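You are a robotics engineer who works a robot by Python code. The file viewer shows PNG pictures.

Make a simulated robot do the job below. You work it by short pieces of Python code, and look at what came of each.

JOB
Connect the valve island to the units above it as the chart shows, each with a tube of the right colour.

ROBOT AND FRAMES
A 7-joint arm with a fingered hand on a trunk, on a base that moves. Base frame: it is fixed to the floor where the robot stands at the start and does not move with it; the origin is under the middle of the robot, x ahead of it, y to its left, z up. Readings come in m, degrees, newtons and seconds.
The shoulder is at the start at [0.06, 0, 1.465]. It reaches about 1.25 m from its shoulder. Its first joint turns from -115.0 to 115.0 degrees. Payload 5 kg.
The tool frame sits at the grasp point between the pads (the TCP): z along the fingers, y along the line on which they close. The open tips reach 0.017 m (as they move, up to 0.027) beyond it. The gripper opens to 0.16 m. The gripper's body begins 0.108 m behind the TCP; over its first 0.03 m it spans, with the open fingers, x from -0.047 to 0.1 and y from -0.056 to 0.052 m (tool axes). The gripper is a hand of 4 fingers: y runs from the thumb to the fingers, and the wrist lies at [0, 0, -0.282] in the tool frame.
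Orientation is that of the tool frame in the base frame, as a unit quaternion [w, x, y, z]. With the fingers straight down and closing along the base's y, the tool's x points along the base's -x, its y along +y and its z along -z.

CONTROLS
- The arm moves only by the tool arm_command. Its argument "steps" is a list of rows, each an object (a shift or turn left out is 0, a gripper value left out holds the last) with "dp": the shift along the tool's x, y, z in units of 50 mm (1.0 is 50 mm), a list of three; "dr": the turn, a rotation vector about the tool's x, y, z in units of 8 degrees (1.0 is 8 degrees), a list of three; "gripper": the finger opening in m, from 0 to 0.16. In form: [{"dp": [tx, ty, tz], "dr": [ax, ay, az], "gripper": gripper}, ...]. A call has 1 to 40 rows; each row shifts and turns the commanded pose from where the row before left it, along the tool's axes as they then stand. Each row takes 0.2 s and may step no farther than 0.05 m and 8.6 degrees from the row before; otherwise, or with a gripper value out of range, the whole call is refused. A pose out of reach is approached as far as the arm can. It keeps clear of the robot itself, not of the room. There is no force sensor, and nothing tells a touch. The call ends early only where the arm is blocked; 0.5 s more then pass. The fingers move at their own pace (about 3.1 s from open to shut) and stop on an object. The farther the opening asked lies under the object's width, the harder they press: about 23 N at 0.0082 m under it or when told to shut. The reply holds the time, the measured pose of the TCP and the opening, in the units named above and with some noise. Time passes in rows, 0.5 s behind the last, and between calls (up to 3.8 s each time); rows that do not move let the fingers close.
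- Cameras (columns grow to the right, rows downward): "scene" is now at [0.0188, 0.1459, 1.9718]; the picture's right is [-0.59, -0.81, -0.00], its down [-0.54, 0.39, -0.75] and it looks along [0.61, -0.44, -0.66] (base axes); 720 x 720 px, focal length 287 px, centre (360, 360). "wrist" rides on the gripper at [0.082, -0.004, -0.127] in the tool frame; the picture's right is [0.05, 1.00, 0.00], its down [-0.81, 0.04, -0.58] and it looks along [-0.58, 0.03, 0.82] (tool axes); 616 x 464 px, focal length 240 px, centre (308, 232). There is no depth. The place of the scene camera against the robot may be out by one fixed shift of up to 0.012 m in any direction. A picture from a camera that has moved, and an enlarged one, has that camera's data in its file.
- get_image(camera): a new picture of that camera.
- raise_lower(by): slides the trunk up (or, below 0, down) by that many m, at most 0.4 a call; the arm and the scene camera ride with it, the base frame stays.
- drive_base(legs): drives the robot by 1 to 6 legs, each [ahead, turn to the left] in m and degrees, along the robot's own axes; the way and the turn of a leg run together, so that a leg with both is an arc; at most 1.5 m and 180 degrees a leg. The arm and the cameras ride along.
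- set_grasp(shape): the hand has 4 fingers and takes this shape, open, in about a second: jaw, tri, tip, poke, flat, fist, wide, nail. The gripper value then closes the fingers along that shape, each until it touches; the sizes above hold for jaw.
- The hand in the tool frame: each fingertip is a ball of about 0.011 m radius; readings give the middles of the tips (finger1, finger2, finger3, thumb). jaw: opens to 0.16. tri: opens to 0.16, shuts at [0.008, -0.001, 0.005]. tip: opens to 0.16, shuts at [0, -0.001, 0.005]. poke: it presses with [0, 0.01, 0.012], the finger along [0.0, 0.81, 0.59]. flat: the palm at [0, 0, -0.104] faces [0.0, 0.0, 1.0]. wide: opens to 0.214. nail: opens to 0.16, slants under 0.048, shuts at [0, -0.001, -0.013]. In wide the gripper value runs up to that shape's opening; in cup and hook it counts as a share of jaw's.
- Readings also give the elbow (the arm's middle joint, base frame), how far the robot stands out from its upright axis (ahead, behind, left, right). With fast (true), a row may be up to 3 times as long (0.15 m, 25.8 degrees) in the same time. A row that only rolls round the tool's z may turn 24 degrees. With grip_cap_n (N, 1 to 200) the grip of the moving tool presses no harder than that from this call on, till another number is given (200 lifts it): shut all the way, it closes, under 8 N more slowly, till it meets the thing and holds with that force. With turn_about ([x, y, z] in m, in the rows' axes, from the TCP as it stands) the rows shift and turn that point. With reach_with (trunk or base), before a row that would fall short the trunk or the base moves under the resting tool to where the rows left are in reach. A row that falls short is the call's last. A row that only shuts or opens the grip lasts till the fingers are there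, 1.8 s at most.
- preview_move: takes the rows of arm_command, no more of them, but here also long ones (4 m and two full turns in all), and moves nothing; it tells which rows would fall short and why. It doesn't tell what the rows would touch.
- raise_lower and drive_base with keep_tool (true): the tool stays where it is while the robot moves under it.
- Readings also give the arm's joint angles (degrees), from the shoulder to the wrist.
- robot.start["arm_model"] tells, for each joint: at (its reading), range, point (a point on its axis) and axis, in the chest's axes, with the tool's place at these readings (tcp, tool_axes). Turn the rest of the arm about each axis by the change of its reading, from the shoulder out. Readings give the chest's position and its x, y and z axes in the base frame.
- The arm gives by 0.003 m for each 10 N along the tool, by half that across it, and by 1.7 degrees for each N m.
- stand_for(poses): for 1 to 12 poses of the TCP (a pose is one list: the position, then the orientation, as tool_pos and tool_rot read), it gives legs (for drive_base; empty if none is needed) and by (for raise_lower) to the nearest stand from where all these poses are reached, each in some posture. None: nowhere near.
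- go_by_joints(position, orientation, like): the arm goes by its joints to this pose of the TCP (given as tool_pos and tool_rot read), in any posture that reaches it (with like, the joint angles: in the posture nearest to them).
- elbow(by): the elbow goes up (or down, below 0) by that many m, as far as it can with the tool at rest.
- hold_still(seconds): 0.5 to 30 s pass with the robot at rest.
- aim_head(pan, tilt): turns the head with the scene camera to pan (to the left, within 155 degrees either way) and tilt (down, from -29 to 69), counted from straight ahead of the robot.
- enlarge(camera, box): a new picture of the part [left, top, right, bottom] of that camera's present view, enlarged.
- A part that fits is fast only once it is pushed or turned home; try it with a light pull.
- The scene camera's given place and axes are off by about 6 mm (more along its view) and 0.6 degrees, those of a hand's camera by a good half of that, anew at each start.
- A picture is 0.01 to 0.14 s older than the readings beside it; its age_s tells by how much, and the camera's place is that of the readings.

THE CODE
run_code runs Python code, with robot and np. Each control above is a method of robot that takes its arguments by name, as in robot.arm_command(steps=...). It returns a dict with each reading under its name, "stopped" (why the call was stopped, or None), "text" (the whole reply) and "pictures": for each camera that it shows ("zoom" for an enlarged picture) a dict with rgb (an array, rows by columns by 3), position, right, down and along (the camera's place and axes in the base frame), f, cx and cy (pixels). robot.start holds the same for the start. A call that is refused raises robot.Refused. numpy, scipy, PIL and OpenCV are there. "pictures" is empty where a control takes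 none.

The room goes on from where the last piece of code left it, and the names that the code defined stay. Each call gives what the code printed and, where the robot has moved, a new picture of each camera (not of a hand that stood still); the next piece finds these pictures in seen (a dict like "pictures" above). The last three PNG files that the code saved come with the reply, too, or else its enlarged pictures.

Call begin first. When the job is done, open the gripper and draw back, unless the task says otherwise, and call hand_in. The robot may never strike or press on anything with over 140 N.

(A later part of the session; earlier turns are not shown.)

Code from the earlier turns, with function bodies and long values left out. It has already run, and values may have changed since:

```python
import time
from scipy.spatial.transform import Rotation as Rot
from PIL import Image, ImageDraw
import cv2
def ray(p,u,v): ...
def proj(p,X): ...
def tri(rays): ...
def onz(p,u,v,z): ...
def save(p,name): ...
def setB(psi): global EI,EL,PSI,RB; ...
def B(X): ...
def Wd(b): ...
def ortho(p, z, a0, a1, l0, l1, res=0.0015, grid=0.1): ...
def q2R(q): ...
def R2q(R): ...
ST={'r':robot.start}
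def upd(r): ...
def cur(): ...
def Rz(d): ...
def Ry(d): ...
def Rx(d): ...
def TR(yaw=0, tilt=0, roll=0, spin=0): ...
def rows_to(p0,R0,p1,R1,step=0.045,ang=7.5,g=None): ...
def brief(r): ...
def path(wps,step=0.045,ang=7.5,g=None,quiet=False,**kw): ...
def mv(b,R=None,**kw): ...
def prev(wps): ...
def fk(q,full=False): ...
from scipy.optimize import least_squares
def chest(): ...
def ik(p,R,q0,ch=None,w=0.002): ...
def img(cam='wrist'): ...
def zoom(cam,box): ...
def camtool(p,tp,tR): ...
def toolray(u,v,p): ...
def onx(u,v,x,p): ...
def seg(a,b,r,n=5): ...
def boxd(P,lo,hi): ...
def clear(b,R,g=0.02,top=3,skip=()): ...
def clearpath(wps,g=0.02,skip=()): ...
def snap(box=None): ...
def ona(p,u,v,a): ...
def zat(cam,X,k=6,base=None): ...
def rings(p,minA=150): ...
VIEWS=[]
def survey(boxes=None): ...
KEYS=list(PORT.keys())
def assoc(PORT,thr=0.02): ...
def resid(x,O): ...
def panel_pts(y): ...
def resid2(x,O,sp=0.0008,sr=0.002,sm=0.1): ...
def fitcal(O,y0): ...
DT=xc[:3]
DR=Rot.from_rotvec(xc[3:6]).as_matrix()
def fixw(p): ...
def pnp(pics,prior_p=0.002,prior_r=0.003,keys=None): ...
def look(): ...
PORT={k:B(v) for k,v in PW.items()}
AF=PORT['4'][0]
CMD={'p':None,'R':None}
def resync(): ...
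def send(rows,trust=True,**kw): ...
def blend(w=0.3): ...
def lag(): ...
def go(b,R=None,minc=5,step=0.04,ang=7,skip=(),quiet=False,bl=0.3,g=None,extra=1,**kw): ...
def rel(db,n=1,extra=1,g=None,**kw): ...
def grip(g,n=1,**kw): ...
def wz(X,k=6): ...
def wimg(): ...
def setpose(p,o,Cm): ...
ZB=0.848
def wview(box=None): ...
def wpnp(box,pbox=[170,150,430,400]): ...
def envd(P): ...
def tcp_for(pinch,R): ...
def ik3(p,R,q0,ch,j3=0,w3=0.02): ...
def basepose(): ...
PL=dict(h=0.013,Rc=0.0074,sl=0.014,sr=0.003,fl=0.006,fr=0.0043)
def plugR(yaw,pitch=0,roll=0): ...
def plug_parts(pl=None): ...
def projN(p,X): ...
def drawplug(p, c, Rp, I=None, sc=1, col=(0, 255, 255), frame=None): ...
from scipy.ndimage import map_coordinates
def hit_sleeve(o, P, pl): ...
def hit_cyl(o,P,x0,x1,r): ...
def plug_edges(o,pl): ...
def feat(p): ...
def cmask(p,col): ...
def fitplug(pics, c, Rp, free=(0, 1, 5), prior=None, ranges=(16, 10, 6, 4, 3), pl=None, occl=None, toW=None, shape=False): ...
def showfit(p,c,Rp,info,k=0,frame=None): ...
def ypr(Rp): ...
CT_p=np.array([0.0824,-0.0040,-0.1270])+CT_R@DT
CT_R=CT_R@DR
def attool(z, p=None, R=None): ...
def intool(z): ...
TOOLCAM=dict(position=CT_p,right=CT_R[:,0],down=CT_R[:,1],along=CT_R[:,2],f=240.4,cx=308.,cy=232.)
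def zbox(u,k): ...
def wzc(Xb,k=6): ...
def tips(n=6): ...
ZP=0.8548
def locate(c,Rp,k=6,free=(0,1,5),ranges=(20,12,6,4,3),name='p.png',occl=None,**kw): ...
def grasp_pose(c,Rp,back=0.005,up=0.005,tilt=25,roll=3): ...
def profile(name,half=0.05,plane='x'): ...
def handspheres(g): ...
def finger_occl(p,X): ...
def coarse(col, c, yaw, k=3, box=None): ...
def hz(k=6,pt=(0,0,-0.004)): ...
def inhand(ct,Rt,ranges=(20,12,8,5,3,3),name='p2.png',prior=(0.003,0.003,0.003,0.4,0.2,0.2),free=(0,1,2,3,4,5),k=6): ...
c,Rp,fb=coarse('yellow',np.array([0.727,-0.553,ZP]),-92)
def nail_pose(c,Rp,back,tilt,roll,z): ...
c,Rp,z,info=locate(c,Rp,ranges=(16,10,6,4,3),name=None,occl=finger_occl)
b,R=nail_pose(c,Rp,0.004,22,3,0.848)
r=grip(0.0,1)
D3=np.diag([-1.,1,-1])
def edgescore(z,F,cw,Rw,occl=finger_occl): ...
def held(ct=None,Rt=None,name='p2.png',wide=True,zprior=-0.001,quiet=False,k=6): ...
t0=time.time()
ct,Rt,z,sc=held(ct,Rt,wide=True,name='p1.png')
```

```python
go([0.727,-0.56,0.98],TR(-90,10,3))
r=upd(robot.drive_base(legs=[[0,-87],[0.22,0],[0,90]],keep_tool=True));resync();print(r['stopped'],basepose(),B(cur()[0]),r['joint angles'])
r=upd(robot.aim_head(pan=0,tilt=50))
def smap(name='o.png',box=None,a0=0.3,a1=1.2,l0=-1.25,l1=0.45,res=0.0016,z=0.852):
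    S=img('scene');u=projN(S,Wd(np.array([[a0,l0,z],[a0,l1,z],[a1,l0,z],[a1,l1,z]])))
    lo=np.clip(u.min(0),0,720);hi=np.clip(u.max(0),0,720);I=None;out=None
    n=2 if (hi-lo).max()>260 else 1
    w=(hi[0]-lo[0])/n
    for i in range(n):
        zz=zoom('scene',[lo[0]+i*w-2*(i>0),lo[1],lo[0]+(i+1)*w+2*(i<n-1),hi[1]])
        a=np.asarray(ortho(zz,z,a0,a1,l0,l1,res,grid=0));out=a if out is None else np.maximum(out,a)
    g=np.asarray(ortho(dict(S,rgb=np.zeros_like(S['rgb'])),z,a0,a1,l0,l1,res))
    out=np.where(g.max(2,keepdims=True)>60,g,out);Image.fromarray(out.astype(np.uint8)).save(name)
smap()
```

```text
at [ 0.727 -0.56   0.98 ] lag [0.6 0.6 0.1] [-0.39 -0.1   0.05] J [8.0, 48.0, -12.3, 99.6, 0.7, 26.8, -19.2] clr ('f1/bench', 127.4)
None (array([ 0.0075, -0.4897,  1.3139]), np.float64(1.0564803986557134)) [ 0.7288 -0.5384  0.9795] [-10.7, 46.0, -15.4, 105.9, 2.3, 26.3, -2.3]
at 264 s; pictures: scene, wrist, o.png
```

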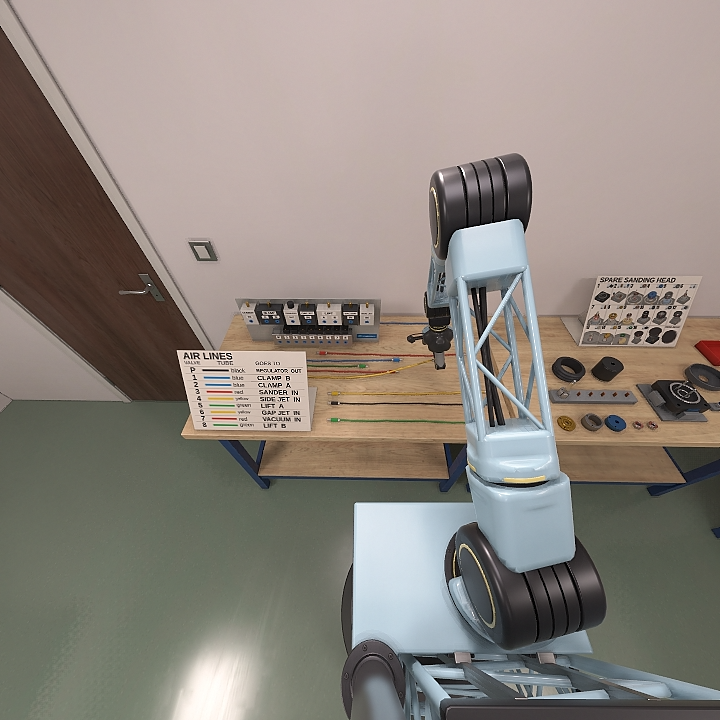

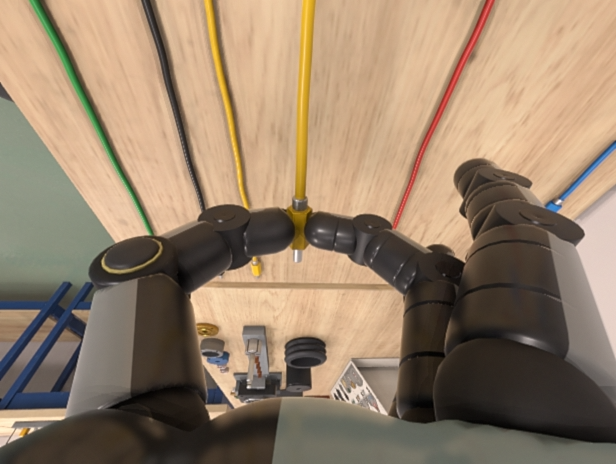

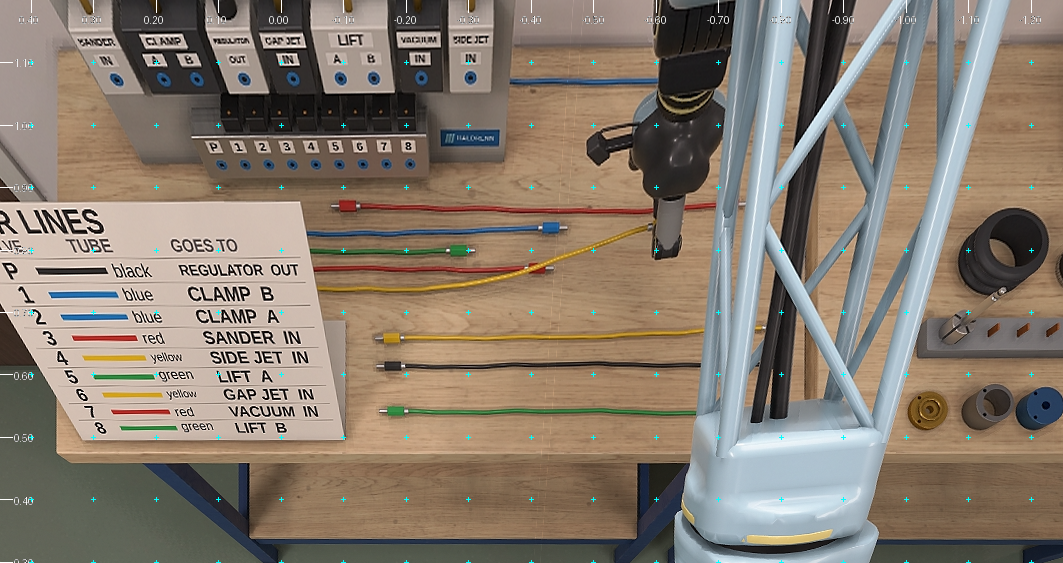

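```python
SC={'dR':np.eye(3),'dt':np.zeros(3)}
_img=img
def fixs(p):
    p=dict(p);Cm=np.array([p['right'],p['down'],p['along']]).T
    p['position']=np.array(p['position'])+Cm@SC['dt'];Cm=Cm@SC['dR'];p['right'],p['down'],p['along']=Cm.T;return p
S=img('scene');z=zat('scene',Wd([0.89,-0.04,0.95]),4.5,S);rg=rings(z,25);print(len(rg))
U=np.array([[g[0],g[1]] for g in rg]);Pp=projN(z,Wd(np.array([PORT[k] for k in KEYS])))
best=min(((np.sum(np.min(np.linalg.norm(U[:,None]-(Pp+[dx,dy])[None],axis=2),1).clip(0,15)),dx,dy) for dx in range(-50,51,2) for dy in range(-50,51,2)));print(best)
idx=np.argmin(np.linalg.norm(U[:,None]-(Pp+best[1:])[None],axis=2),1)
def f(x):
    SC['dR']=Rot.from_rotvec(x[:3]).as_matrix();SC['dt']=x[3:]
    return np.r_[(projN(fixs(z),Wd(np.array([PORT[KEYS[i]] for i in idx])))-U).ravel(),x[:3]/0.012,x[3:]/0.008]
s=least_squares(f,np.zeros(6),loss='soft_l1',x_scale=0.01);f(s.x);print(np.degrees(s.x[:3]),s.x[3:],np.abs(s.fun[:-6]).max())
def smap(name='o.png',a0=0.3,a1=1.2,l0=-1.1,l1=0.4,res=0.0015,z=0.852):
    S=fixs(img('scene'));u=projN(S,Wd(np.array([[a0,l0,z],[a0,l1,z],[a1,l0,z],[a1,l1,z]])))
    lo=np.clip(u.min(0),0,720);hi=np.clip(u.max(0),0,720);out=None
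    n=2 if (hi-lo).max()>260 else 1
    w=(hi[0]-lo[0])/n
    for i in range(n):
        zz=fixs(zoom('scene',[lo[0]+i*w-2*(i>0),lo[1],lo[0]+(i+1)*w+2*(i<n-1),hi[1]]))
        a=np.asarray(ortho(zz,z,a0,a1,l0,l1,res,grid=0));out=a if out is None else np.where(out.max(2,keepdims=True)>25,out,a)
    g=np.asarray(ortho(dict(S,rgb=np.zeros_like(S['rgb'])),z,a0,a1,l0,l1,res))
    out=np.where(g.max(2,keepdims=True)>60,g,out);Image.fromarray(out.astype(np.uint8)).save(name)
def sview(Xb,k=3,name='s.png'):
    S=fixs(img('scene'));z=fixs(zat('scene',Wd(Xb),k,S));save(z,name);return z
go([0.72,-0.80,1.05],TR(-90,10,3),step=0.025)
go([0.68,-0.72,1.30],TR(-90,15,3),step=0.025)
ct,Rt,z,sc=held(ct,Rt,wide=False,name=None)
z=sview([0.7,-0.5,1.05],2.5)
```

```text
18
(np.float64(19.424213014511515), 26, -4)
[-0.1143 -0.7148  0.1328] [-0.0082  0.002  -0.0003] 0.2385330108357948
at [ 0.72 -0.8   1.05] lag [1.6 0.1 0.5] [ 0.06  0.28 -0.14] J [14.4, 42.7, -12.3, 98.7, 0.2, 33.0, -21.7] clr ('th/bench', 137.5)
at [ 0.68 -0.72  1.3 ] lag [-2.7 -0.9 -0.1] [ 0.02 -0.26  0.05] J [1.0, 19.3, -18.5, 102.8, -9.4, 51.6, -11.3] clr ('th/bench', 224.8)
held [-3.  -4.8 -1. ] rel [-0.   2.7 -1. ] world [ 0.6743 -0.7229  1.3014] [-91.   17.7   2.3] score 0.76 inl 0.77
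at 270 s; pictures: scene, wrist, s.png
```

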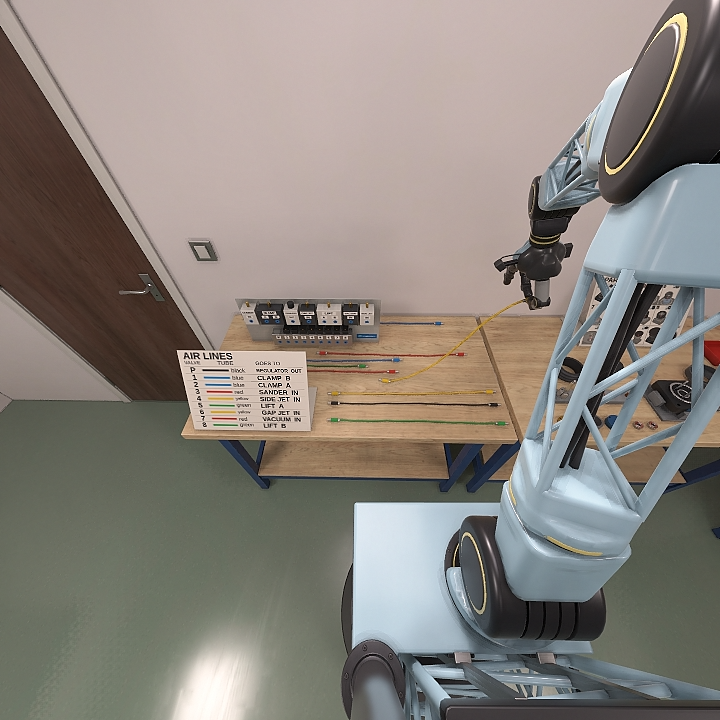

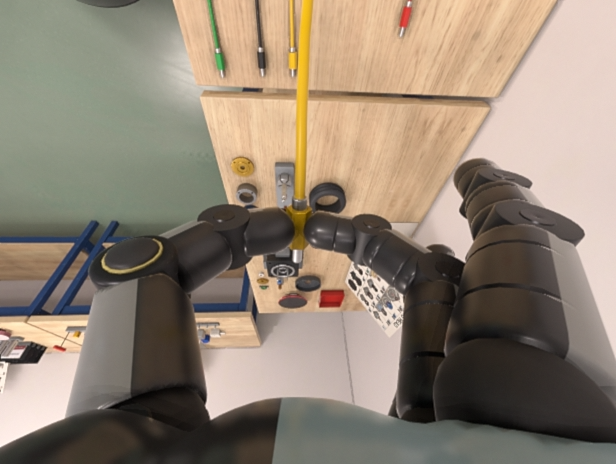

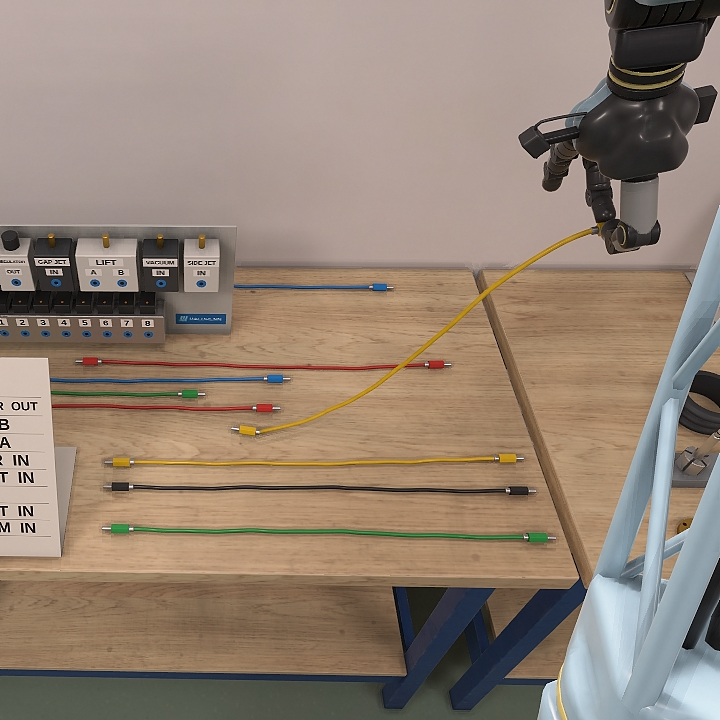

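```python
go([0.56,-0.72,1.10],TR(-125,5,3),step=0.025)
go([0.47,-0.66,0.95],TR(-170,0,3),step=0.025)
z=attool(img());save(z,'w.png')
ortho(z,ZB,0.3,0.7,-0.9,-0.4,res=0.0006,grid=0.02).save('o.png')
z=sview([0.6,-0.55,0.9],2.5)
```

```text
at [ 0.56 -0.72  1.1 ] lag [ 0.   1.3 -2.3] [ 0.    0.22 -0.21] J [5.1, 27.0, -21.4, 122.6, 7.7, 30.5, 5.6] clr ('th/bench', 251.7)
at [ 0.47 -0.66  0.95] lag [-0.3 -1.2  0.6] [-0.06 -0.18 -0.12] J [14.3, 37.6, -9.1, 136.7, 34.9, 5.2, 25.0] clr ('th/bench', 101.8)
at 275 s; pictures: scene, wrist, w.png, o.png, s.png
```

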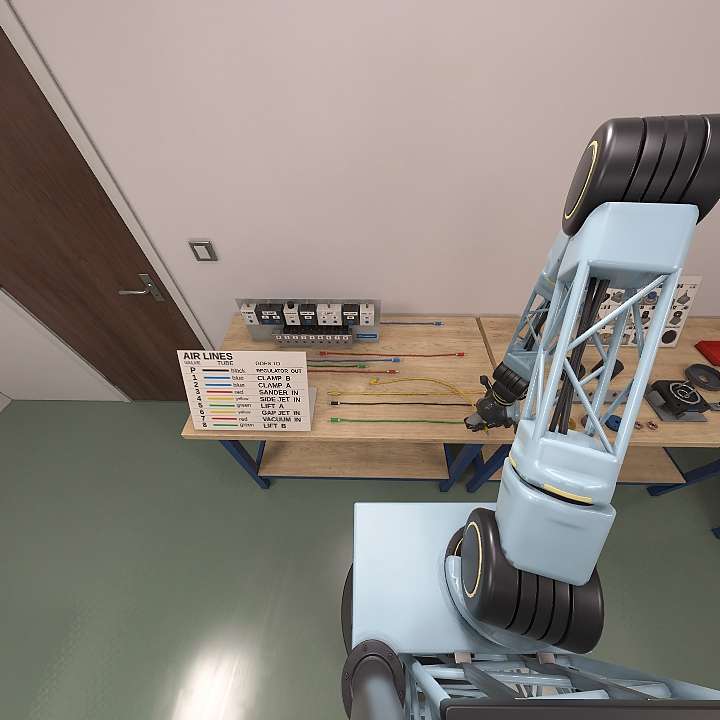

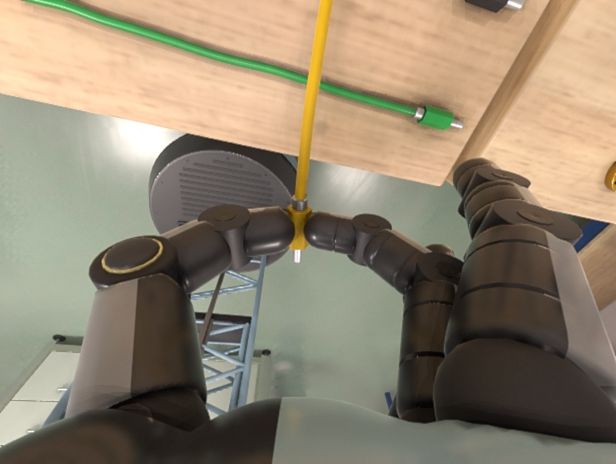

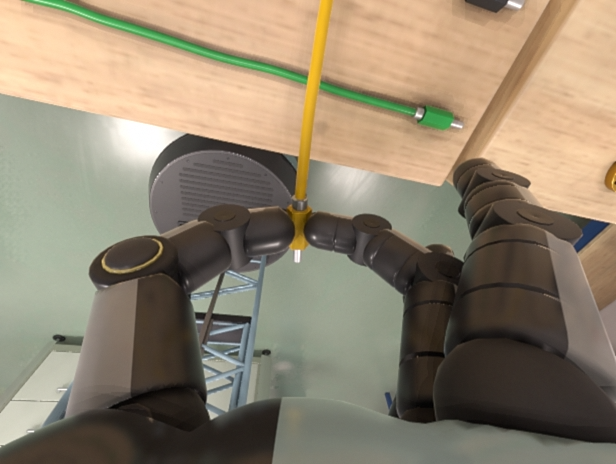

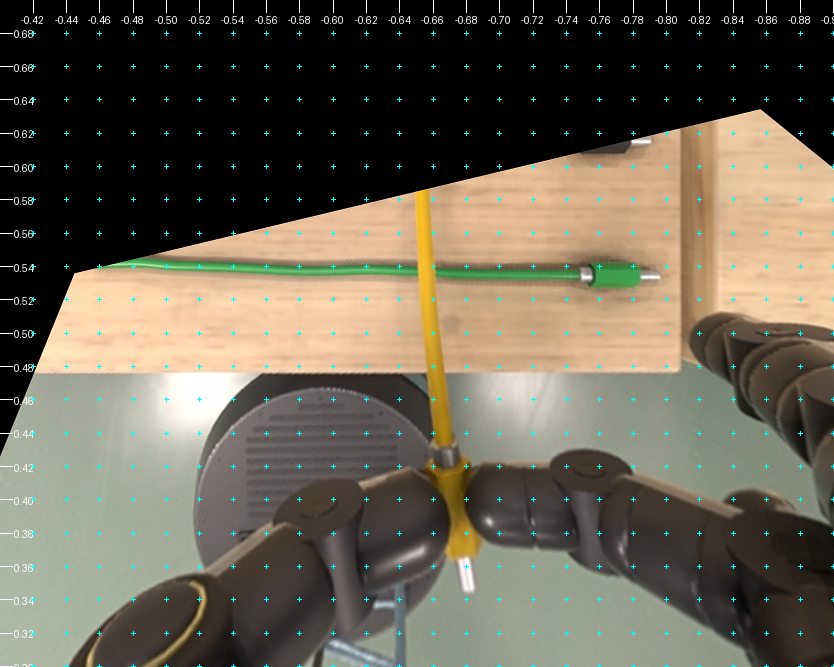

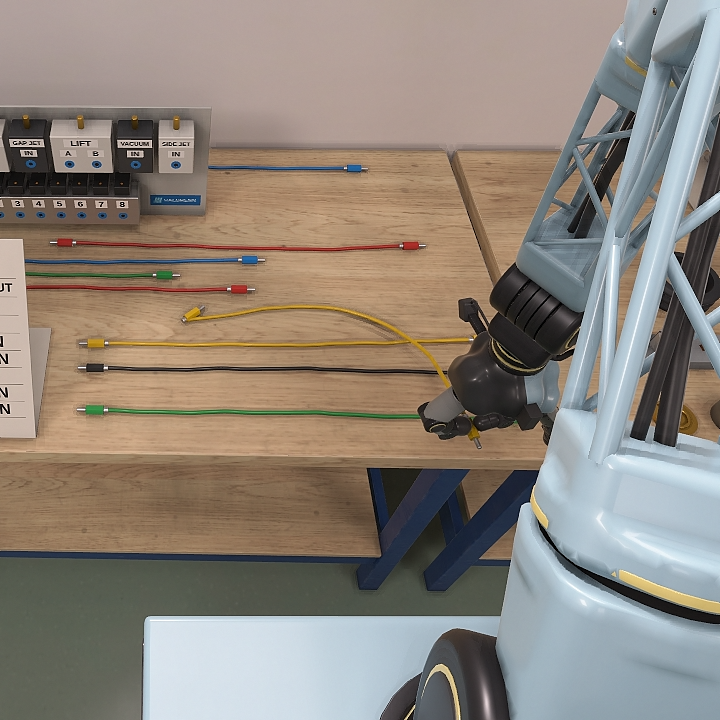

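```python
z=sview([0.72,-0.33,0.855],10)
```

```text
at 275 s; pictures: s.png
```

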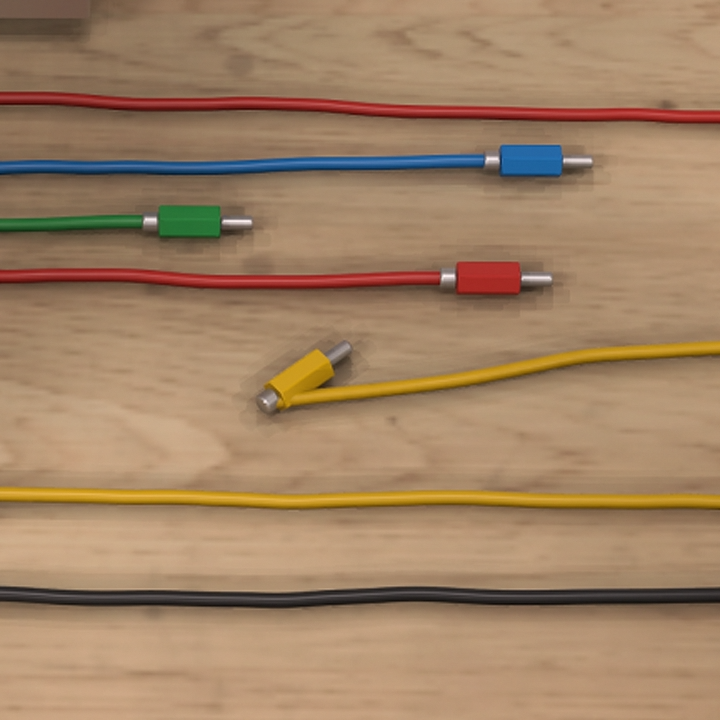

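```python
AE=0.476
_envd=envd
def envd(P):
    D=_envd(P);D['bench']=boxd(P,[AE,-2,0.81],[1.12,0.37,ZB]);return D
go([0.455,-0.64,0.90],TR(-180,0,12),step=0.02)
go([0.455,-0.64,0.857],TR(-180,0,12),step=0.01,minc=0)
ct,Rt,z,sc=held(ct,Rt,wide=False,name=None)
c=B(CMD['p']+CMD['R']@ct);Rp=RB.T@CMD['R']@Rt
grip(0.026,2,grip_cap_n=200)
save(hz(4),'p0.png')
rel([0,0,0.05],n=4)
z=sview([0.6,-0.55,0.9],3)
```

```text
at [ 0.455 -0.64   0.9  ] lag [-1.3 -0.4  0.9] [0.16 0.1  0.22] J [6.6, 45.1, -8.3, 138.8, 44.3, -8.4, 34.3] clr ('th/bench', 52.8)
at [ 0.455 -0.64   0.857] lag [ 0.6  0.7 -0.4] [ 0.06  0.03 -0.34] J [10.9, 51.1, -3.7, 136.4, 42.5, -13.3, 36.3] clr ('th/bench', 15.0)
held [-2.6 -4.6 -1.5] rel [-0.5  0.6 -2.2] world [ 0.4526 -0.635   0.8574] [179.2   0.5   9.8] score 0.73 inl 0.87
at 281 s; pictures: scene, wrist, p0.png, s.png
```

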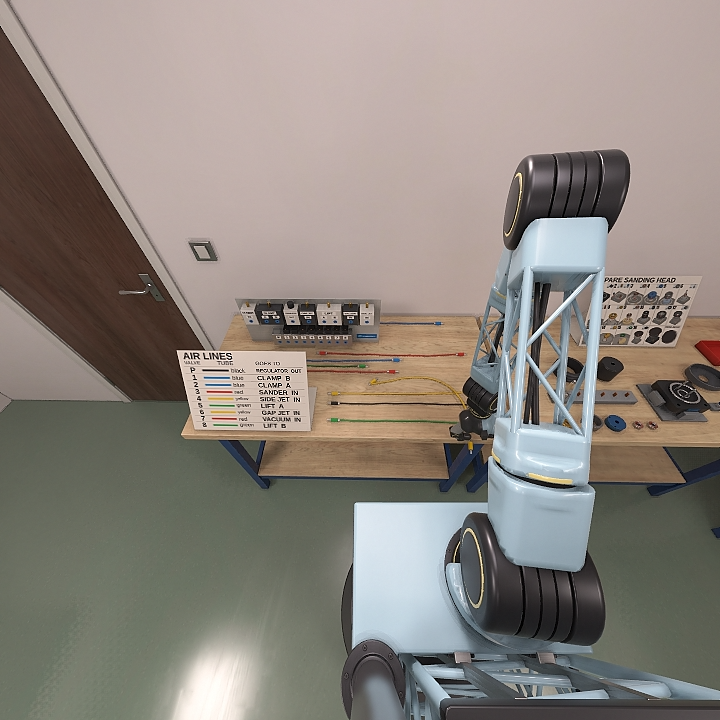

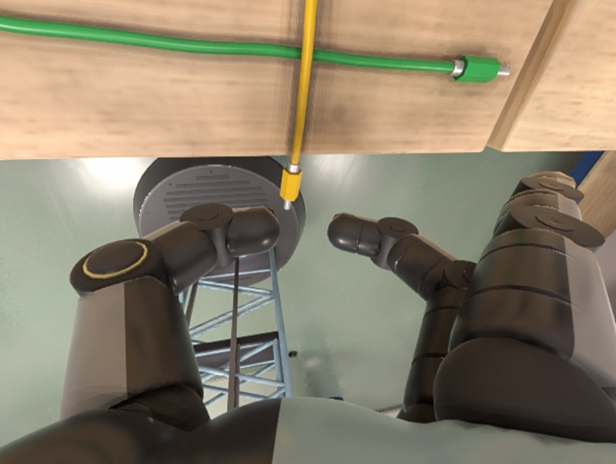

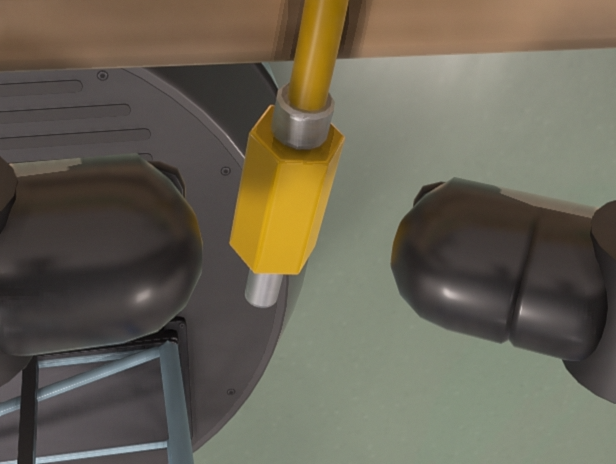

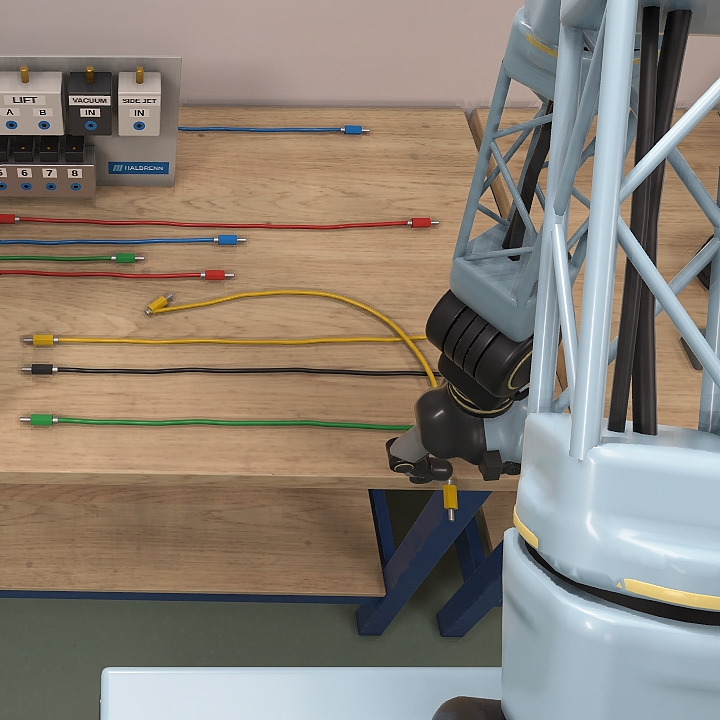

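```python
def blob(z,col,X,sig=0.02):
    m=cmask(z,col).astype(np.uint8);m=cv2.morphologyEx(m,cv2.MORPH_CLOSE,np.ones((5,5),np.uint8))
    dt=cv2.distanceTransform(m,cv2.DIST_L2,5);H,W=m.shape;u0=proj(z,Wd(X));yy,xx=np.mgrid[:H,:W];sc=z['f']/np.linalg.norm(Wd(X)-z['position'])
    w=dt*np.exp(-0.5*((xx-u0[0])**2+(yy-u0[1])**2)/(sig*sc)**2)*(dt<0.0095*sc)
    v,u=np.unravel_index(np.argmax(w),w.shape);k=dt[v,u]
    n,lab=cv2.connectedComponents((dt>0.72*k).astype(np.uint8));ys,xs=np.nonzero((lab==lab[v,u])&((xx-u)**2+(yy-v)**2<(0.016*sc)**2))
    return xs.mean()+0.5,ys.mean()+0.5
def pose6(pics,col,c0,yaw0,pit0=0,yr=18,pr=24,name='p.png',occls=None,tri_=True):
    if tri_:
        c,e=tri([ray(z,*blob(z,col,c0)) for z in pics]);c=B(c);print('tri',c,np.round(np.array(e)*1000,1))
    else: c=np.array(c0,float)
    Fs=[feat(z) for z in pics];Fb=[cv2.GaussianBlur(F,(0,0),2.5)*2.2 for F in Fs]
    occ=lambda p,X:p['occ'](p,X) if p.get('occ') else np.zeros(len(X),bool)
    sc=lambda c,Rp,FF:sum(edgescore(z,F,c,Rp,occ) for z,F in zip(pics,FF))/len(pics)
    cand=[(sc(c,plugR(y,p,r),Fb),y,p,r) for y in np.arange(yaw0-yr,yaw0+yr+1,6) for p in np.arange(pit0-pr,pit0+pr+1,8) for r in (-20,0,20)]
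    cand.sort(reverse=True);res=[]
    for s,y,p,r in cand[:5]:
        cc,Rp,info=fitplug(pics,c,plugR(y,p,r),free=(0,1,2,3,4,5),ranges=(14,10,6,4,3,3),occl=occ,prior=(0.003,0.003,0.003,0.5,0.3,0.3))
        res.append((sc(cc,Rp,Fs),cc,Rp,info))
    res.sort(key=lambda t:-t[0]);s,c,Rp,info=res[0]
    print('pose',c,ypr(Rp),'score %.2f inl %.2f'%(s,info['inl']),[round(r[0],2) for r in res])
    if name:
        ims=[np.asarray(showfit(z,c,Rp,info,i))[:,100:516] for i,z in enumerate(pics)];Image.fromarray(np.hstack(ims)).save(name)
    return c,Rp,s
def shot(X,k=6):
    z=attool(wzc(X,k));st=dict(CMD);ft=ST['r']['fingertips'];shape=ST['r']['shape']
    def occ(p,X_):
        old=dict(CMD),ST['r'];CMD.update(st);ST['r']=dict(ST['r'],fingertips=ft,shape=shape)
        try: return finger_occl(p,X_)
        finally: CMD.update(old[0]);ST['r']=old[1]
    z['occ']=occ;return z
def shape(s,g):
    r=upd(robot.set_grasp(shape=s));grip(g,2,grip_cap_n=200)
    if abs(ST['r']['opening']-g)>0.003: grip(g,2)
go([0.46,-0.64,0.93],TR(-180,0,5),bl=0.2)
shape('tip',0.034)
c0=np.array([0.452,-0.633,0.848])
za=shot(c0)
go([0.455,-0.66,0.885],TR(-180,18,30),bl=0)
zb=shot(c0)
c,Rp,s=pose6([za,zb],'yellow',c0,178,-12)
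```

```text
at [ 0.46 -0.64  0.93] lag [-0.9  0.3  0.4] [-0.16 -0.38 -0.14] J [11.9, 40.2, -7.5, 138.5, 41.8, -0.1, 31.9] clr ('th/bench', 58.7)
at [ 0.455 -0.66   0.885] lag [-0.3 -1.3 -0.4] [0.08 0.2  0.36] J [-32.9, 66.9, -42.2, 125.7, 32.6, 22.6, 67.2] clr ('th/bench', 17.4)
tri [ 0.4436 -0.6375  0.8281] [2. 2.]
pose [ 0.4411 -0.639   0.8233] [174.3 -33.4  -2. ] score 0.54 inl 0.83 [np.float32(0.54), np.float32(0.53), np.float32(0.52), np.float32(0.52), np.float32(0.5)]
at 289 s; pictures: scene, wrist, p.png
```

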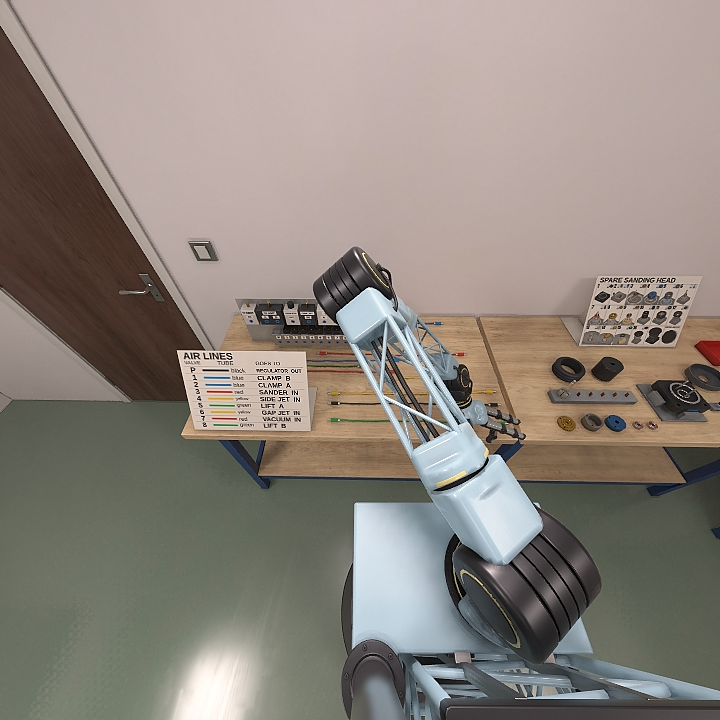

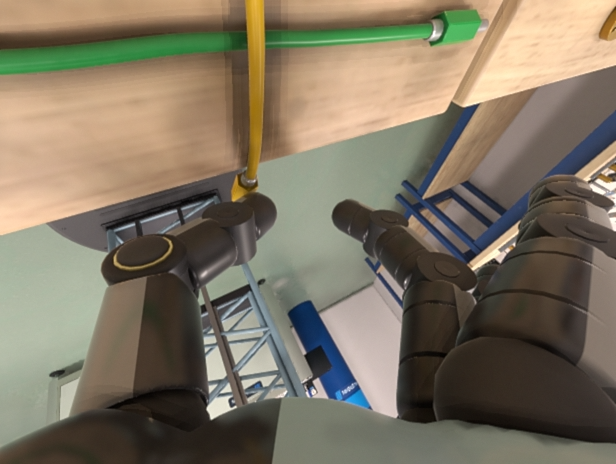

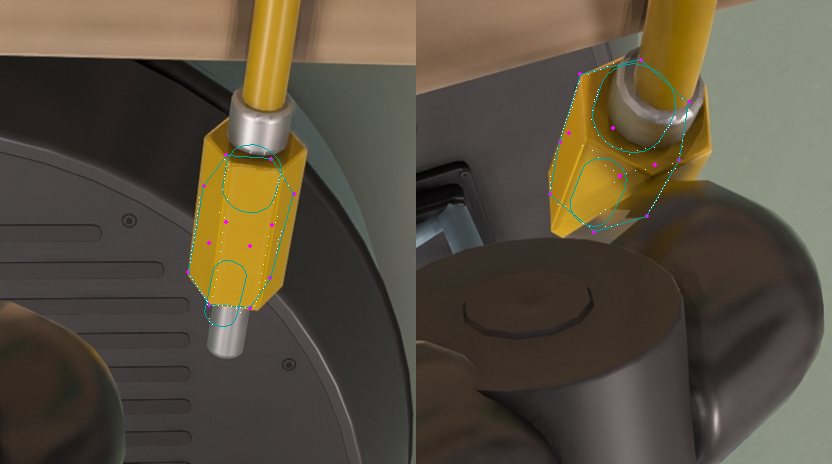

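```python
c0=np.array([0.452,-0.634,0.847]);R=TR(-184,15,30)
go(c0-0.04*(RB.T@R)[:,2],R,bl=0,minc=3)
zb=shot(c0)
c,Rp,s=pose6([za,zb],'yellow',c0,176,-10)
```

```text
at [ 0.4637 -0.6155  0.8805] lag [ 1.3  1.8 -1. ] [-0.06  0.01  0.4 ] J [-37.7, 66.9, -41.8, 125.4, 35.4, 24.8, 72.6] clr ('th/bench', 6.8)
tri [ 0.4575 -0.6385  0.8577] [1.1 1.1]
pose [ 0.4593 -0.6381  0.8574] [175.1 -17.6   4.6] score 0.52 inl 0.84 [np.float32(0.52), np.float32(0.51), np.float32(0.5), np.float32(0.45), np.float32(0.44)]
at 290 s; pictures: scene, wrist, p.png
```

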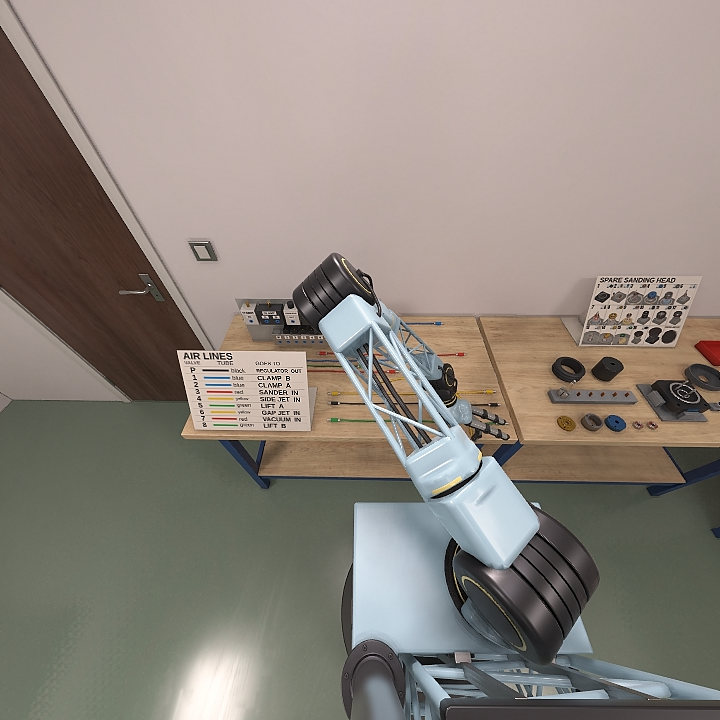

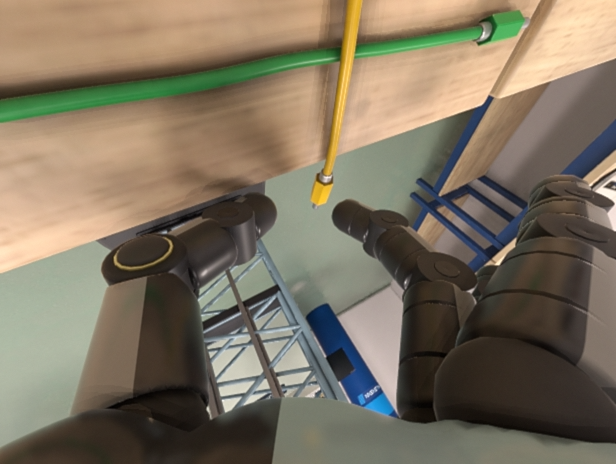

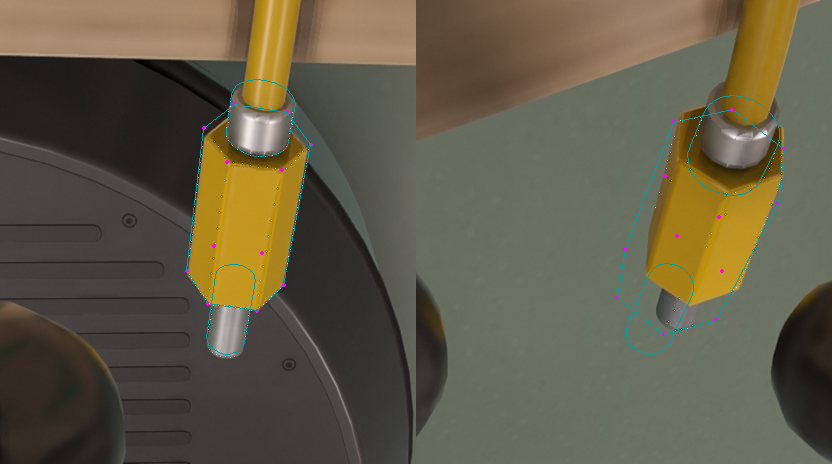

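```python
go([0.5,-0.62,1.0],TR(-150,0,0),g=0.14)
go([0.66,-0.45,1.1],TR(-45,10,0))
rng=np.random.default_rng(1)
def survey2():
    upd(robot.hold_still(seconds=0.5));tp,tR=cur();found=[]
    cam=attool(dict(TOOLCAM));U=projN(cam,Wd(np.array([PORT[k] for k in KEYS])))
    ok=(U[:,0]>170)&(U[:,0]<440)&(U[:,1]>10)&(U[:,1]<390);U=U[ok]
    if len(U)<2: return 0
    lo,hi=U.min(0)-14,U.max(0)+14;mid=(lo+hi)/2
    for bx in ([lo[0],lo[1],hi[0],mid[1]+12],[lo[0],mid[1]-12,hi[0],hi[1]]):
        z=zoom('wrist',np.clip(bx,0,[616,464,616,464]))
        for g in rings(z,80):
            xy=np.array([(g[0]-z['cx'])/z['f'],(g[1]-z['cy'])/z['f']])
            if all(np.linalg.norm(xy-f[0])>0.01 for f in found): found.append((xy,g[3]/z['f']))
    VIEWS.append(dict(pos=np.array(z['position']),C=np.array([z['right'],z['down'],z['along']]).T,tp=tp,tR=tR,found=found,cp=CMD['p'].copy(),cR=CMD['R'].copy()))
    return len(found)
go([0.74,-0.28,1.06],TR(0,15,0));n0=len(VIEWS)
seq=[(-40,15,0),(-40,20,35),(-20,25,50),(0,25,55),(20,20,45),(45,20,30),(50,15,0),(40,15,-30),(15,15,-40),(-10,10,-35),(-30,5,-15),(0,-10,0),(20,-5,20),(0,10,25),(0,35,10),(25,35,-10),(-25,35,20),(0,15,0)]
for y,t,ro in seq:
    R=TR(y,t,ro);view=RB.T@R@CT_R[:,2];tgt=np.array([AF,-0.2,0.96]);done=False
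    for dist in (0.27,0.3,0.33,0.37):
        b=tgt-view*dist-RB.T@R@CT_p
        if b[2]>0.93 and clear(b,R,0.14,1)[0][1]>30 and clearpath([(b,R)],0.14)[1]>22:
            try: go(b,R,bl=0,quiet=True);print((y,t,ro),dist,survey2());done=True
            except Exception as e: print(e)
            break
    if not done: print('skip',(y,t,ro))
z=img()
```

```text
Traceback (most recent call last):
  File "code50", line 2, in <module>
    go([0.5,-0.62,1.0],TR(-150,0,0),g=0.14)
    ~~^^^^^^^^^^^^^^^^^^^^^^^^^^^^^^^^^^^^^
  File "code20", line 30, in go
    if w[1]<minc: raise Exception('clearance %s'%(w,))
                  ^^^^^^^^^^^^^^^^^^^^^^^^^^^^^^^^^^^^
Exception: clearance ('th/bench', -3.7)
at 290 s; pictures: none, as the robot has not moved
```

```python
rel([0,0,0.07],n=3)
go([0.5,-0.62,1.02],TR(-150,0,0))
go([0.66,-0.45,1.1],TR(-45,10,0),g=0.14)
def survey2():
    upd(robot.hold_still(seconds=0.5));tp,tR=cur();found=[]
    cam=attool(dict(TOOLCAM));U=projN(cam,Wd(np.array([PORT[k] for k in KEYS])))
    ok=(U[:,0]>170)&(U[:,0]<440)&(U[:,1]>10)&(U[:,1]<390);U=U[ok]
    if len(U)<2: return 0
    lo,hi=U.min(0)-14,U.max(0)+14;mid=(lo+hi)/2
    for bx in ([lo[0],lo[1],hi[0],mid[1]+12],[lo[0],mid[1]-12,hi[0],hi[1]]):
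        z=zoom('wrist',np.clip(bx,0,[616,464,616,464]))
        for g in rings(z,80):
            xy=np.array([(g[0]-z['cx'])/z['f'],(g[1]-z['cy'])/z['f']])
            if all(np.linalg.norm(xy-f[0])>0.01 for f in found): found.append((xy,g[3]/z['f']))
    VIEWS.append(dict(pos=np.array(z['position']),C=np.array([z['right'],z['down'],z['along']]).T,tp=tp,tR=tR,found=found,cp=CMD['p'].copy(),cR=CMD['R'].copy()))
    return len(found)
go([0.74,-0.28,1.06],TR(0,15,0));n0=len(VIEWS)
seq=[(-40,15,0),(-40,20,35),(-20,25,50),(0,25,55),(20,20,45),(45,20,30),(50,15,0),(40,15,-30),(15,15,-40),(-10,10,-35),(-30,5,-15),(0,-10,0),(20,-5,20),(0,10,25),(0,35,10),(25,35,-10),(-25,35,20),(0,15,0)]
for y,t,ro in seq:
    R=TR(y,t,ro);view=RB.T@R@CT_R[:,2];tgt=np.array([AF,-0.22,0.96]);done=False
    for dist in (0.27,0.3,0.33,0.37):
        b=tgt-view*dist-RB.T@R@CT_p
        if b[2]>0.93 and clear(b,R,0.14,1)[0][1]>30 and clearpath([(b,R)],0.14)[1]>22:
            if 'every row' not in prev([(Wd(b),R)]): continue
            try: go(b,R,bl=0,quiet=True);print((y,t,ro),dist,survey2(),ST['r']['joint angles']);done=True
            except Exception as e: print(e)
            break
    if not done: print('skip',(y,t,ro))
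save(img(),'w.png')
```

```text
at [ 0.5  -0.62  1.02] lag [ 1.7  1.9 -0.6] [-0.26  0.02  0.32] J [1.3, 30.1, -18.5, 134.5, 28.7, 18.8, 15.9] clr ('th/bench', 79.8)
at [ 0.66 -0.45  1.1 ] lag [ 0.9 -0.6 -1.2] [-0.07  0.15  0.14] J [-12.0, 27.9, -6.8, 118.4, -10.0, 28.3, -29.4] clr ('f3/units', 143.7)
at [ 0.74 -0.28  1.06] lag [ 0.3 -1.8  0.6] [ 0.16  0.17 -0.37] J [-13.6, 37.2, 5.7, 108.0, -22.0, 22.4, -51.4] clr ('f1/chart', 83.2)
(-40, 15, 0) 0.37 9 [-38.9, 44.9, -9.5, 86.5, -11.0, 45.0, -9.1]
(-40, 20, 35) 0.37 13 [-49.7, 39.6, -24.0, 122.4, -9.5, -18.0, 3.4]
(-20, 25, 50) 0.27 14 [-26.3, 52.1, -17.1, 118.8, -33.3, -51.6, 1.1]
(0, 25, 55) 0.27 15 [-15.1, 56.7, -18.5, 109.8, -63.6, -64.4, 6.7]
(20, 20, 45) 0.27 14 [-14.9, 59.5, -25.7, 91.9, -94.3, -69.2, 17.9]
(45, 20, 30) 0.27 7 [-17.7, 62.8, -31.5, 76.8, -111.7, -73.6, 12.7]
(50, 15, 0) 0.27 10 [-36.5, 54.8, -41.0, 91.8, -116.3, -47.2, 6.4]
(40, 15, -30) 0.3 14 [-64.9, 57.7, -54.2, 109.0, -114.6, -17.0, 21.4]
(15, 15, -40) 0.27 8 [-75.5, 84.9, -74.3, 88.7, -133.3, -46.7, 78.4]
(-10, 10, -35) 0.3 6 [-64.1, 86.3, -78.4, 62.4, -135.3, -80.8, 106.2]
skip (-30, 5, -15)
(0, -10, 0) 0.3 7 [-45.6, 69.4, -63.4, 67.3, -122.2, -85.2, 78.4]
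(20, -5, 20) 0.27 4 [-33.3, 68.1, -52.7, 68.7, -114.8, -83.9, 46.7]
(0, 10, 25) 0.27 10 [-42.5, 58.8, -50.4, 98.2, -92.5, -60.3, 43.1]
(0, 35, 10) 0.27 8 [-62.0, 62.8, -53.9, 114.2, -53.5, -35.0, 16.3]
(25, 35, -10) 0.27 9 [-64.8, 70.6, -63.1, 114.6, -54.8, -43.2, -8.7]
(-25, 35, 20) 0.27 6 [-64.0, 60.3, -46.5, 110.5, -41.3, -16.5, 32.9]
(0, 15, 0) 0.27 8 [-0.9, 48.3, 28.5, 96.7, -51.2, 33.9, -28.6]
at 338 s; pictures: scene, wrist, w.png
```

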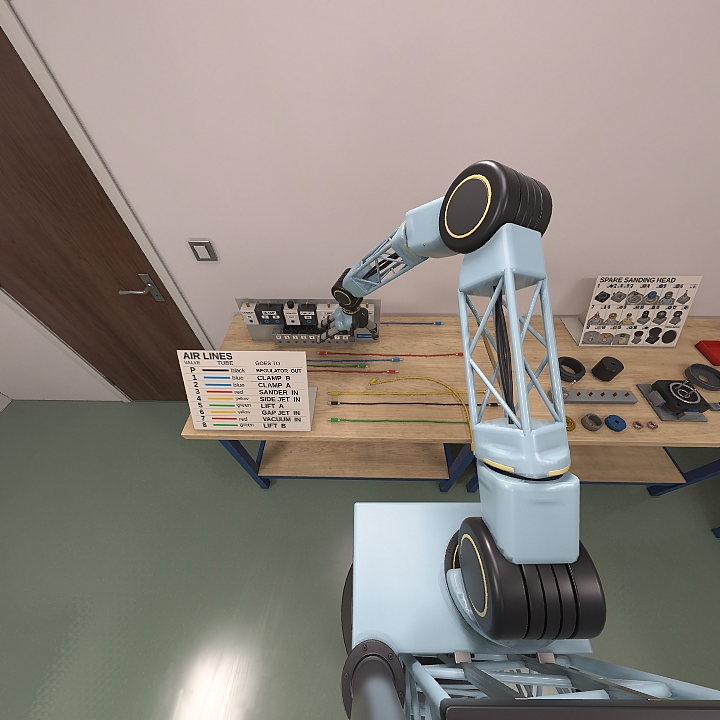

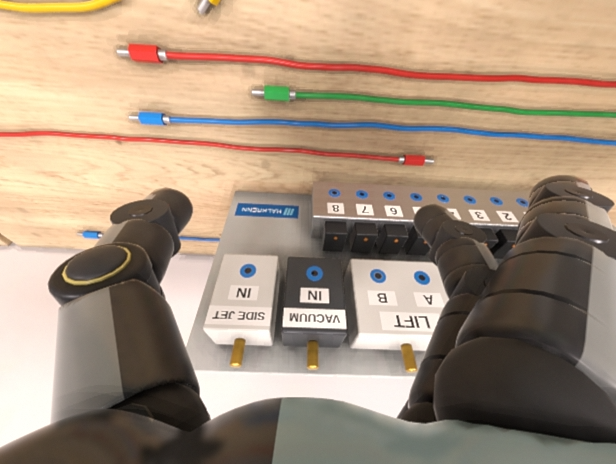

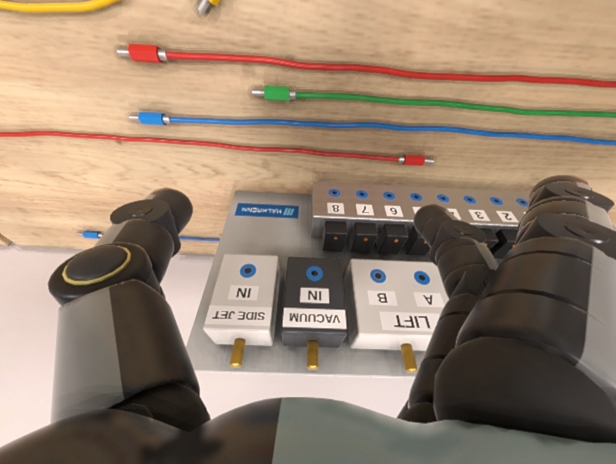

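```python
O=[]
for vi,v in enumerate(VIEWS):
    for xy,sz in v['found']:
        d=B(v['C']@DR@np.r_[xy,1]);d/=np.linalg.norm(d);o=B(v['pos']+v['C']@DT)
        ds=[np.linalg.norm(np.cross(PORT[k]-o,d)) for k in KEYS];j=int(np.argmin(ds))
        if ds[j]<0.009: O.append((vi,j,xy,sz))
print(len(O),sum(len(v['found']) for v in VIEWS))
y0=np.r_[PORT['4'],0,0.0361,0.1205,0,[PORT[k][1]-PORT['4'][1] for k in KEYS[9:]]]
xc2=fitcal(O,y0)
NM=np.array([v['tR'].T@(v['pos']-v['tp']) for v in VIEWS]);print('nominal',NM.mean(0),NM.std(0))
```

```text
247 247
dt mm [1.6384 0.7072 5.0464] rot [ 0.0453 -0.106  -0.2111] -0.001208224891531445 rms mm 0.0323397126531536
[ 0.8936 -0.0405  0.8934 -0.0007  0.0361  0.1203 -0.      0.2355  0.1724  0.1283  0.0651 -0.     -0.0633 -0.1074 -0.1706 -0.2358]
sd [0.3526 0.3912 0.7531 0.799  0.7411 0.6562 0.9382 0.4974 0.4482 0.4914 0.9089 0.0713 0.2449 0.1009]
[ 0.5 -1.3  0.4] [-0.01  0.04 -0.07]
[ 0.3  0.8 -0.3] [ 0.04 -0.08 -0.03]
[-0.1  0.6 -0.5] [0.01 0.02 0.03]
[-1.3  0.3  0.9] [0.04 0.01 0.02]
[ 0.2 -0.4 -0.9] [-0.06  0.04 -0.02]
[-0.8 -0.5 -0.5] [-0.03  0.01  0.02]
[ 0.1 -0.3  0.8] [ 0.06  0.03 -0.  ]
[ 0.2  0.7 -0.2] [-0.    0.03  0.1 ]
[ 0.6 -0.2  0.6] [ 0.04 -0.03  0.04]
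[-0.3  1.1  0.3] [-0.02 -0.    0.07]
[-0.1 -0.2  0.1] [ 0.01 -0.03 -0.  ]
[ 0.3 -1.3 -0.6] [ 0.05  0.03 -0.03]
[ 0.3 -0.4  0.2] [-0.06  0.03 -0.09]
[-0.6  1.4 -0.7] [-0.06 -0.02 -0.06]
[-0.7  0.5 -0.1] [-0.    0.02 -0.04]
[-0.4 -0.4  0.7] [-0.01 -0.07  0.05]
[-0.  -1.1 -0. ] [-0.01  0.01 -0.06]
[ 0.9 -1.2 -0.4] [ 0.01 -0.01  0.03]
[0.  1.1 0.4] [ 0.   -0.02  0.04]
[0.4 0.5 0.7] [ 0.04 -0.05  0.04]
[-0.1 -0.7 -0.1] [ 0.06 -0.01 -0.05]
[-0.5 -1.  -0.2] [-0.04  0.   -0.05]
[0.6 0.8 0.1] [ 0.05 -0.01 -0.02]
[-0.   0.8 -0.7] [0.01 0.04 0.05]
[0.1 0.  0.1] [-0.06  0.01  0.07]
nominal [ 0.083  -0.004  -0.1271] [0.0009 0.0013 0.001 ]
at 338 s; pictures: none, as the robot has not moved
```

```python
PP=panel_pts(xc2[7:23]);PORT={k:PP[j] for j,k in enumerate(KEYS)};AF=PORT['4'][0]
DT=xc2[:3];DR=Rot.from_rotvec(xc2[3:6]).as_matrix()
CN=Rot.from_matrix(np.array([v['tR'].T@v['C'] for v in VIEWS])).mean().as_matrix()
CT_p=np.array([0.0825,-0.0040,-0.1271])+CN@DT;CT_R=CN@DR;print(CT_p)
TOOLCAM=dict(position=CT_p,right=CT_R[:,0],down=CT_R[:,1],along=CT_R[:,2],f=240.4,cx=308.,cy=232.)
E=xc2[23:].reshape(-1,6)
for v,e in list(zip(VIEWS,E))[n0:]:
    Cm=Rot.from_rotvec(e[3:]).as_matrix()@v['C']@DR;o=v['pos']+v['C']@DT+e[:3]
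    R=Cm@CT_R.T;p=o-R@CT_p
    print('cmd',np.round(B(p-v['cp'])*1000,1),np.round(np.degrees(B(Rot.from_matrix(R@v['cR'].T).as_rotvec())),2),'  read',np.round(B(p-v['tp'])*1000,1),np.round(np.degrees(B(Rot.from_matrix(R@v['tR'].T).as_rotvec())),2))
```

```text
[ 0.0791 -0.0022 -0.1234]
cmd [ 0.1 -1.7 -0.4] [ 0.02 -0.21  0.09]   read [-0.6 -1.4  0.1] [ 0.04 -0.01  0.09]
cmd [-0.3 -1.5 -1.6] [0.09 0.09 0.04]   read [-2.1 -0.9 -0. ] [-0.07 -0.01  0.  ]
cmd [ 0.4 -2.3 -1. ] [-0.08 -0.27 -0.07]   read [-0.4 -1.5 -0.9] [-0.06  0.05  0.05]
cmd [ 0.8 -0.9  0.6] [-0.01 -0.21 -0.2 ]   read [-1.2 -1.2 -0.2] [-0.07 -0.06 -0.14]
cmd [ 1.5  0.5 -1.2] [ 0.03 -0.31  0.03]   read [-0.8 -1.4 -0.9] [-0.01  0.01 -0.12]
cmd [-0.1  0.1 -0. ] [ 0.14 -0.1  -0.07]   read [-1.6  0.4  0.5] [-0.06 -0.01 -0.03]
cmd [-0.7  1.   0.8] [ 0.16 -0.17 -0.02]   read [-1.1 -0.3 -0.3] [-0.05  0.01 -0.14]
cmd [-0.9  0.8 -1.8] [0.08 0.06 0.19]   read [-0.9  1.1 -1.1] [-0.1   0.07 -0.05]
cmd [-0.6  0.8 -0.8] [ 0.09 -0.31  0.07]   read [ 0.1  0.3 -1.2] [-0.12 -0.03 -0.08]
cmd [-0.7  0.9  0.2] [ 0.07 -0.24  0.26]   read [-0.3  1.1  0.1] [-0.01 -0.03  0.08]
cmd [-0.4  0.6  1. ] [0.03 0.01 0.16]   read [ 0.3 -0.1 -1.2] [ 0.03 -0.07  0.01]
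cmd [ 0.6  1.  -0.7] [-0.08 -0.17  0.1 ]   read [-0.5 -0.6 -0.5] [ 0.12 -0.11  0.12]
cmd [ 0.   1.2 -1.1] [-0.1  -0.24  0.12]   read [-0.8 -0.1 -0.2] [-0.02  0.01 -0.02]
cmd [-1.1  0.9 -0.1] [-0.12  0.13  0.32]   read [-0.6 -0.5 -0.4] [-0.03  0.02 -0.01]
cmd [-1.   1.2  0. ] [-0.07 -0.14  0.09]   read [-1.5  0.3 -1.3] [ 0.04 -0.02 -0.1 ]
cmd [-0.1  0.4  1.9] [-0.12 -0.29  0.14]   read [-0.2  0.7  0.7] [0.12 0.01 0.09]
cmd [-0.6  0.9  0.4] [ 0.04 -0.39 -0.02]   read [-0.7 -0.8 -0.9] [0.07 0.05 0.05]
at 338 s; pictures: none, as the robot has not moved
```

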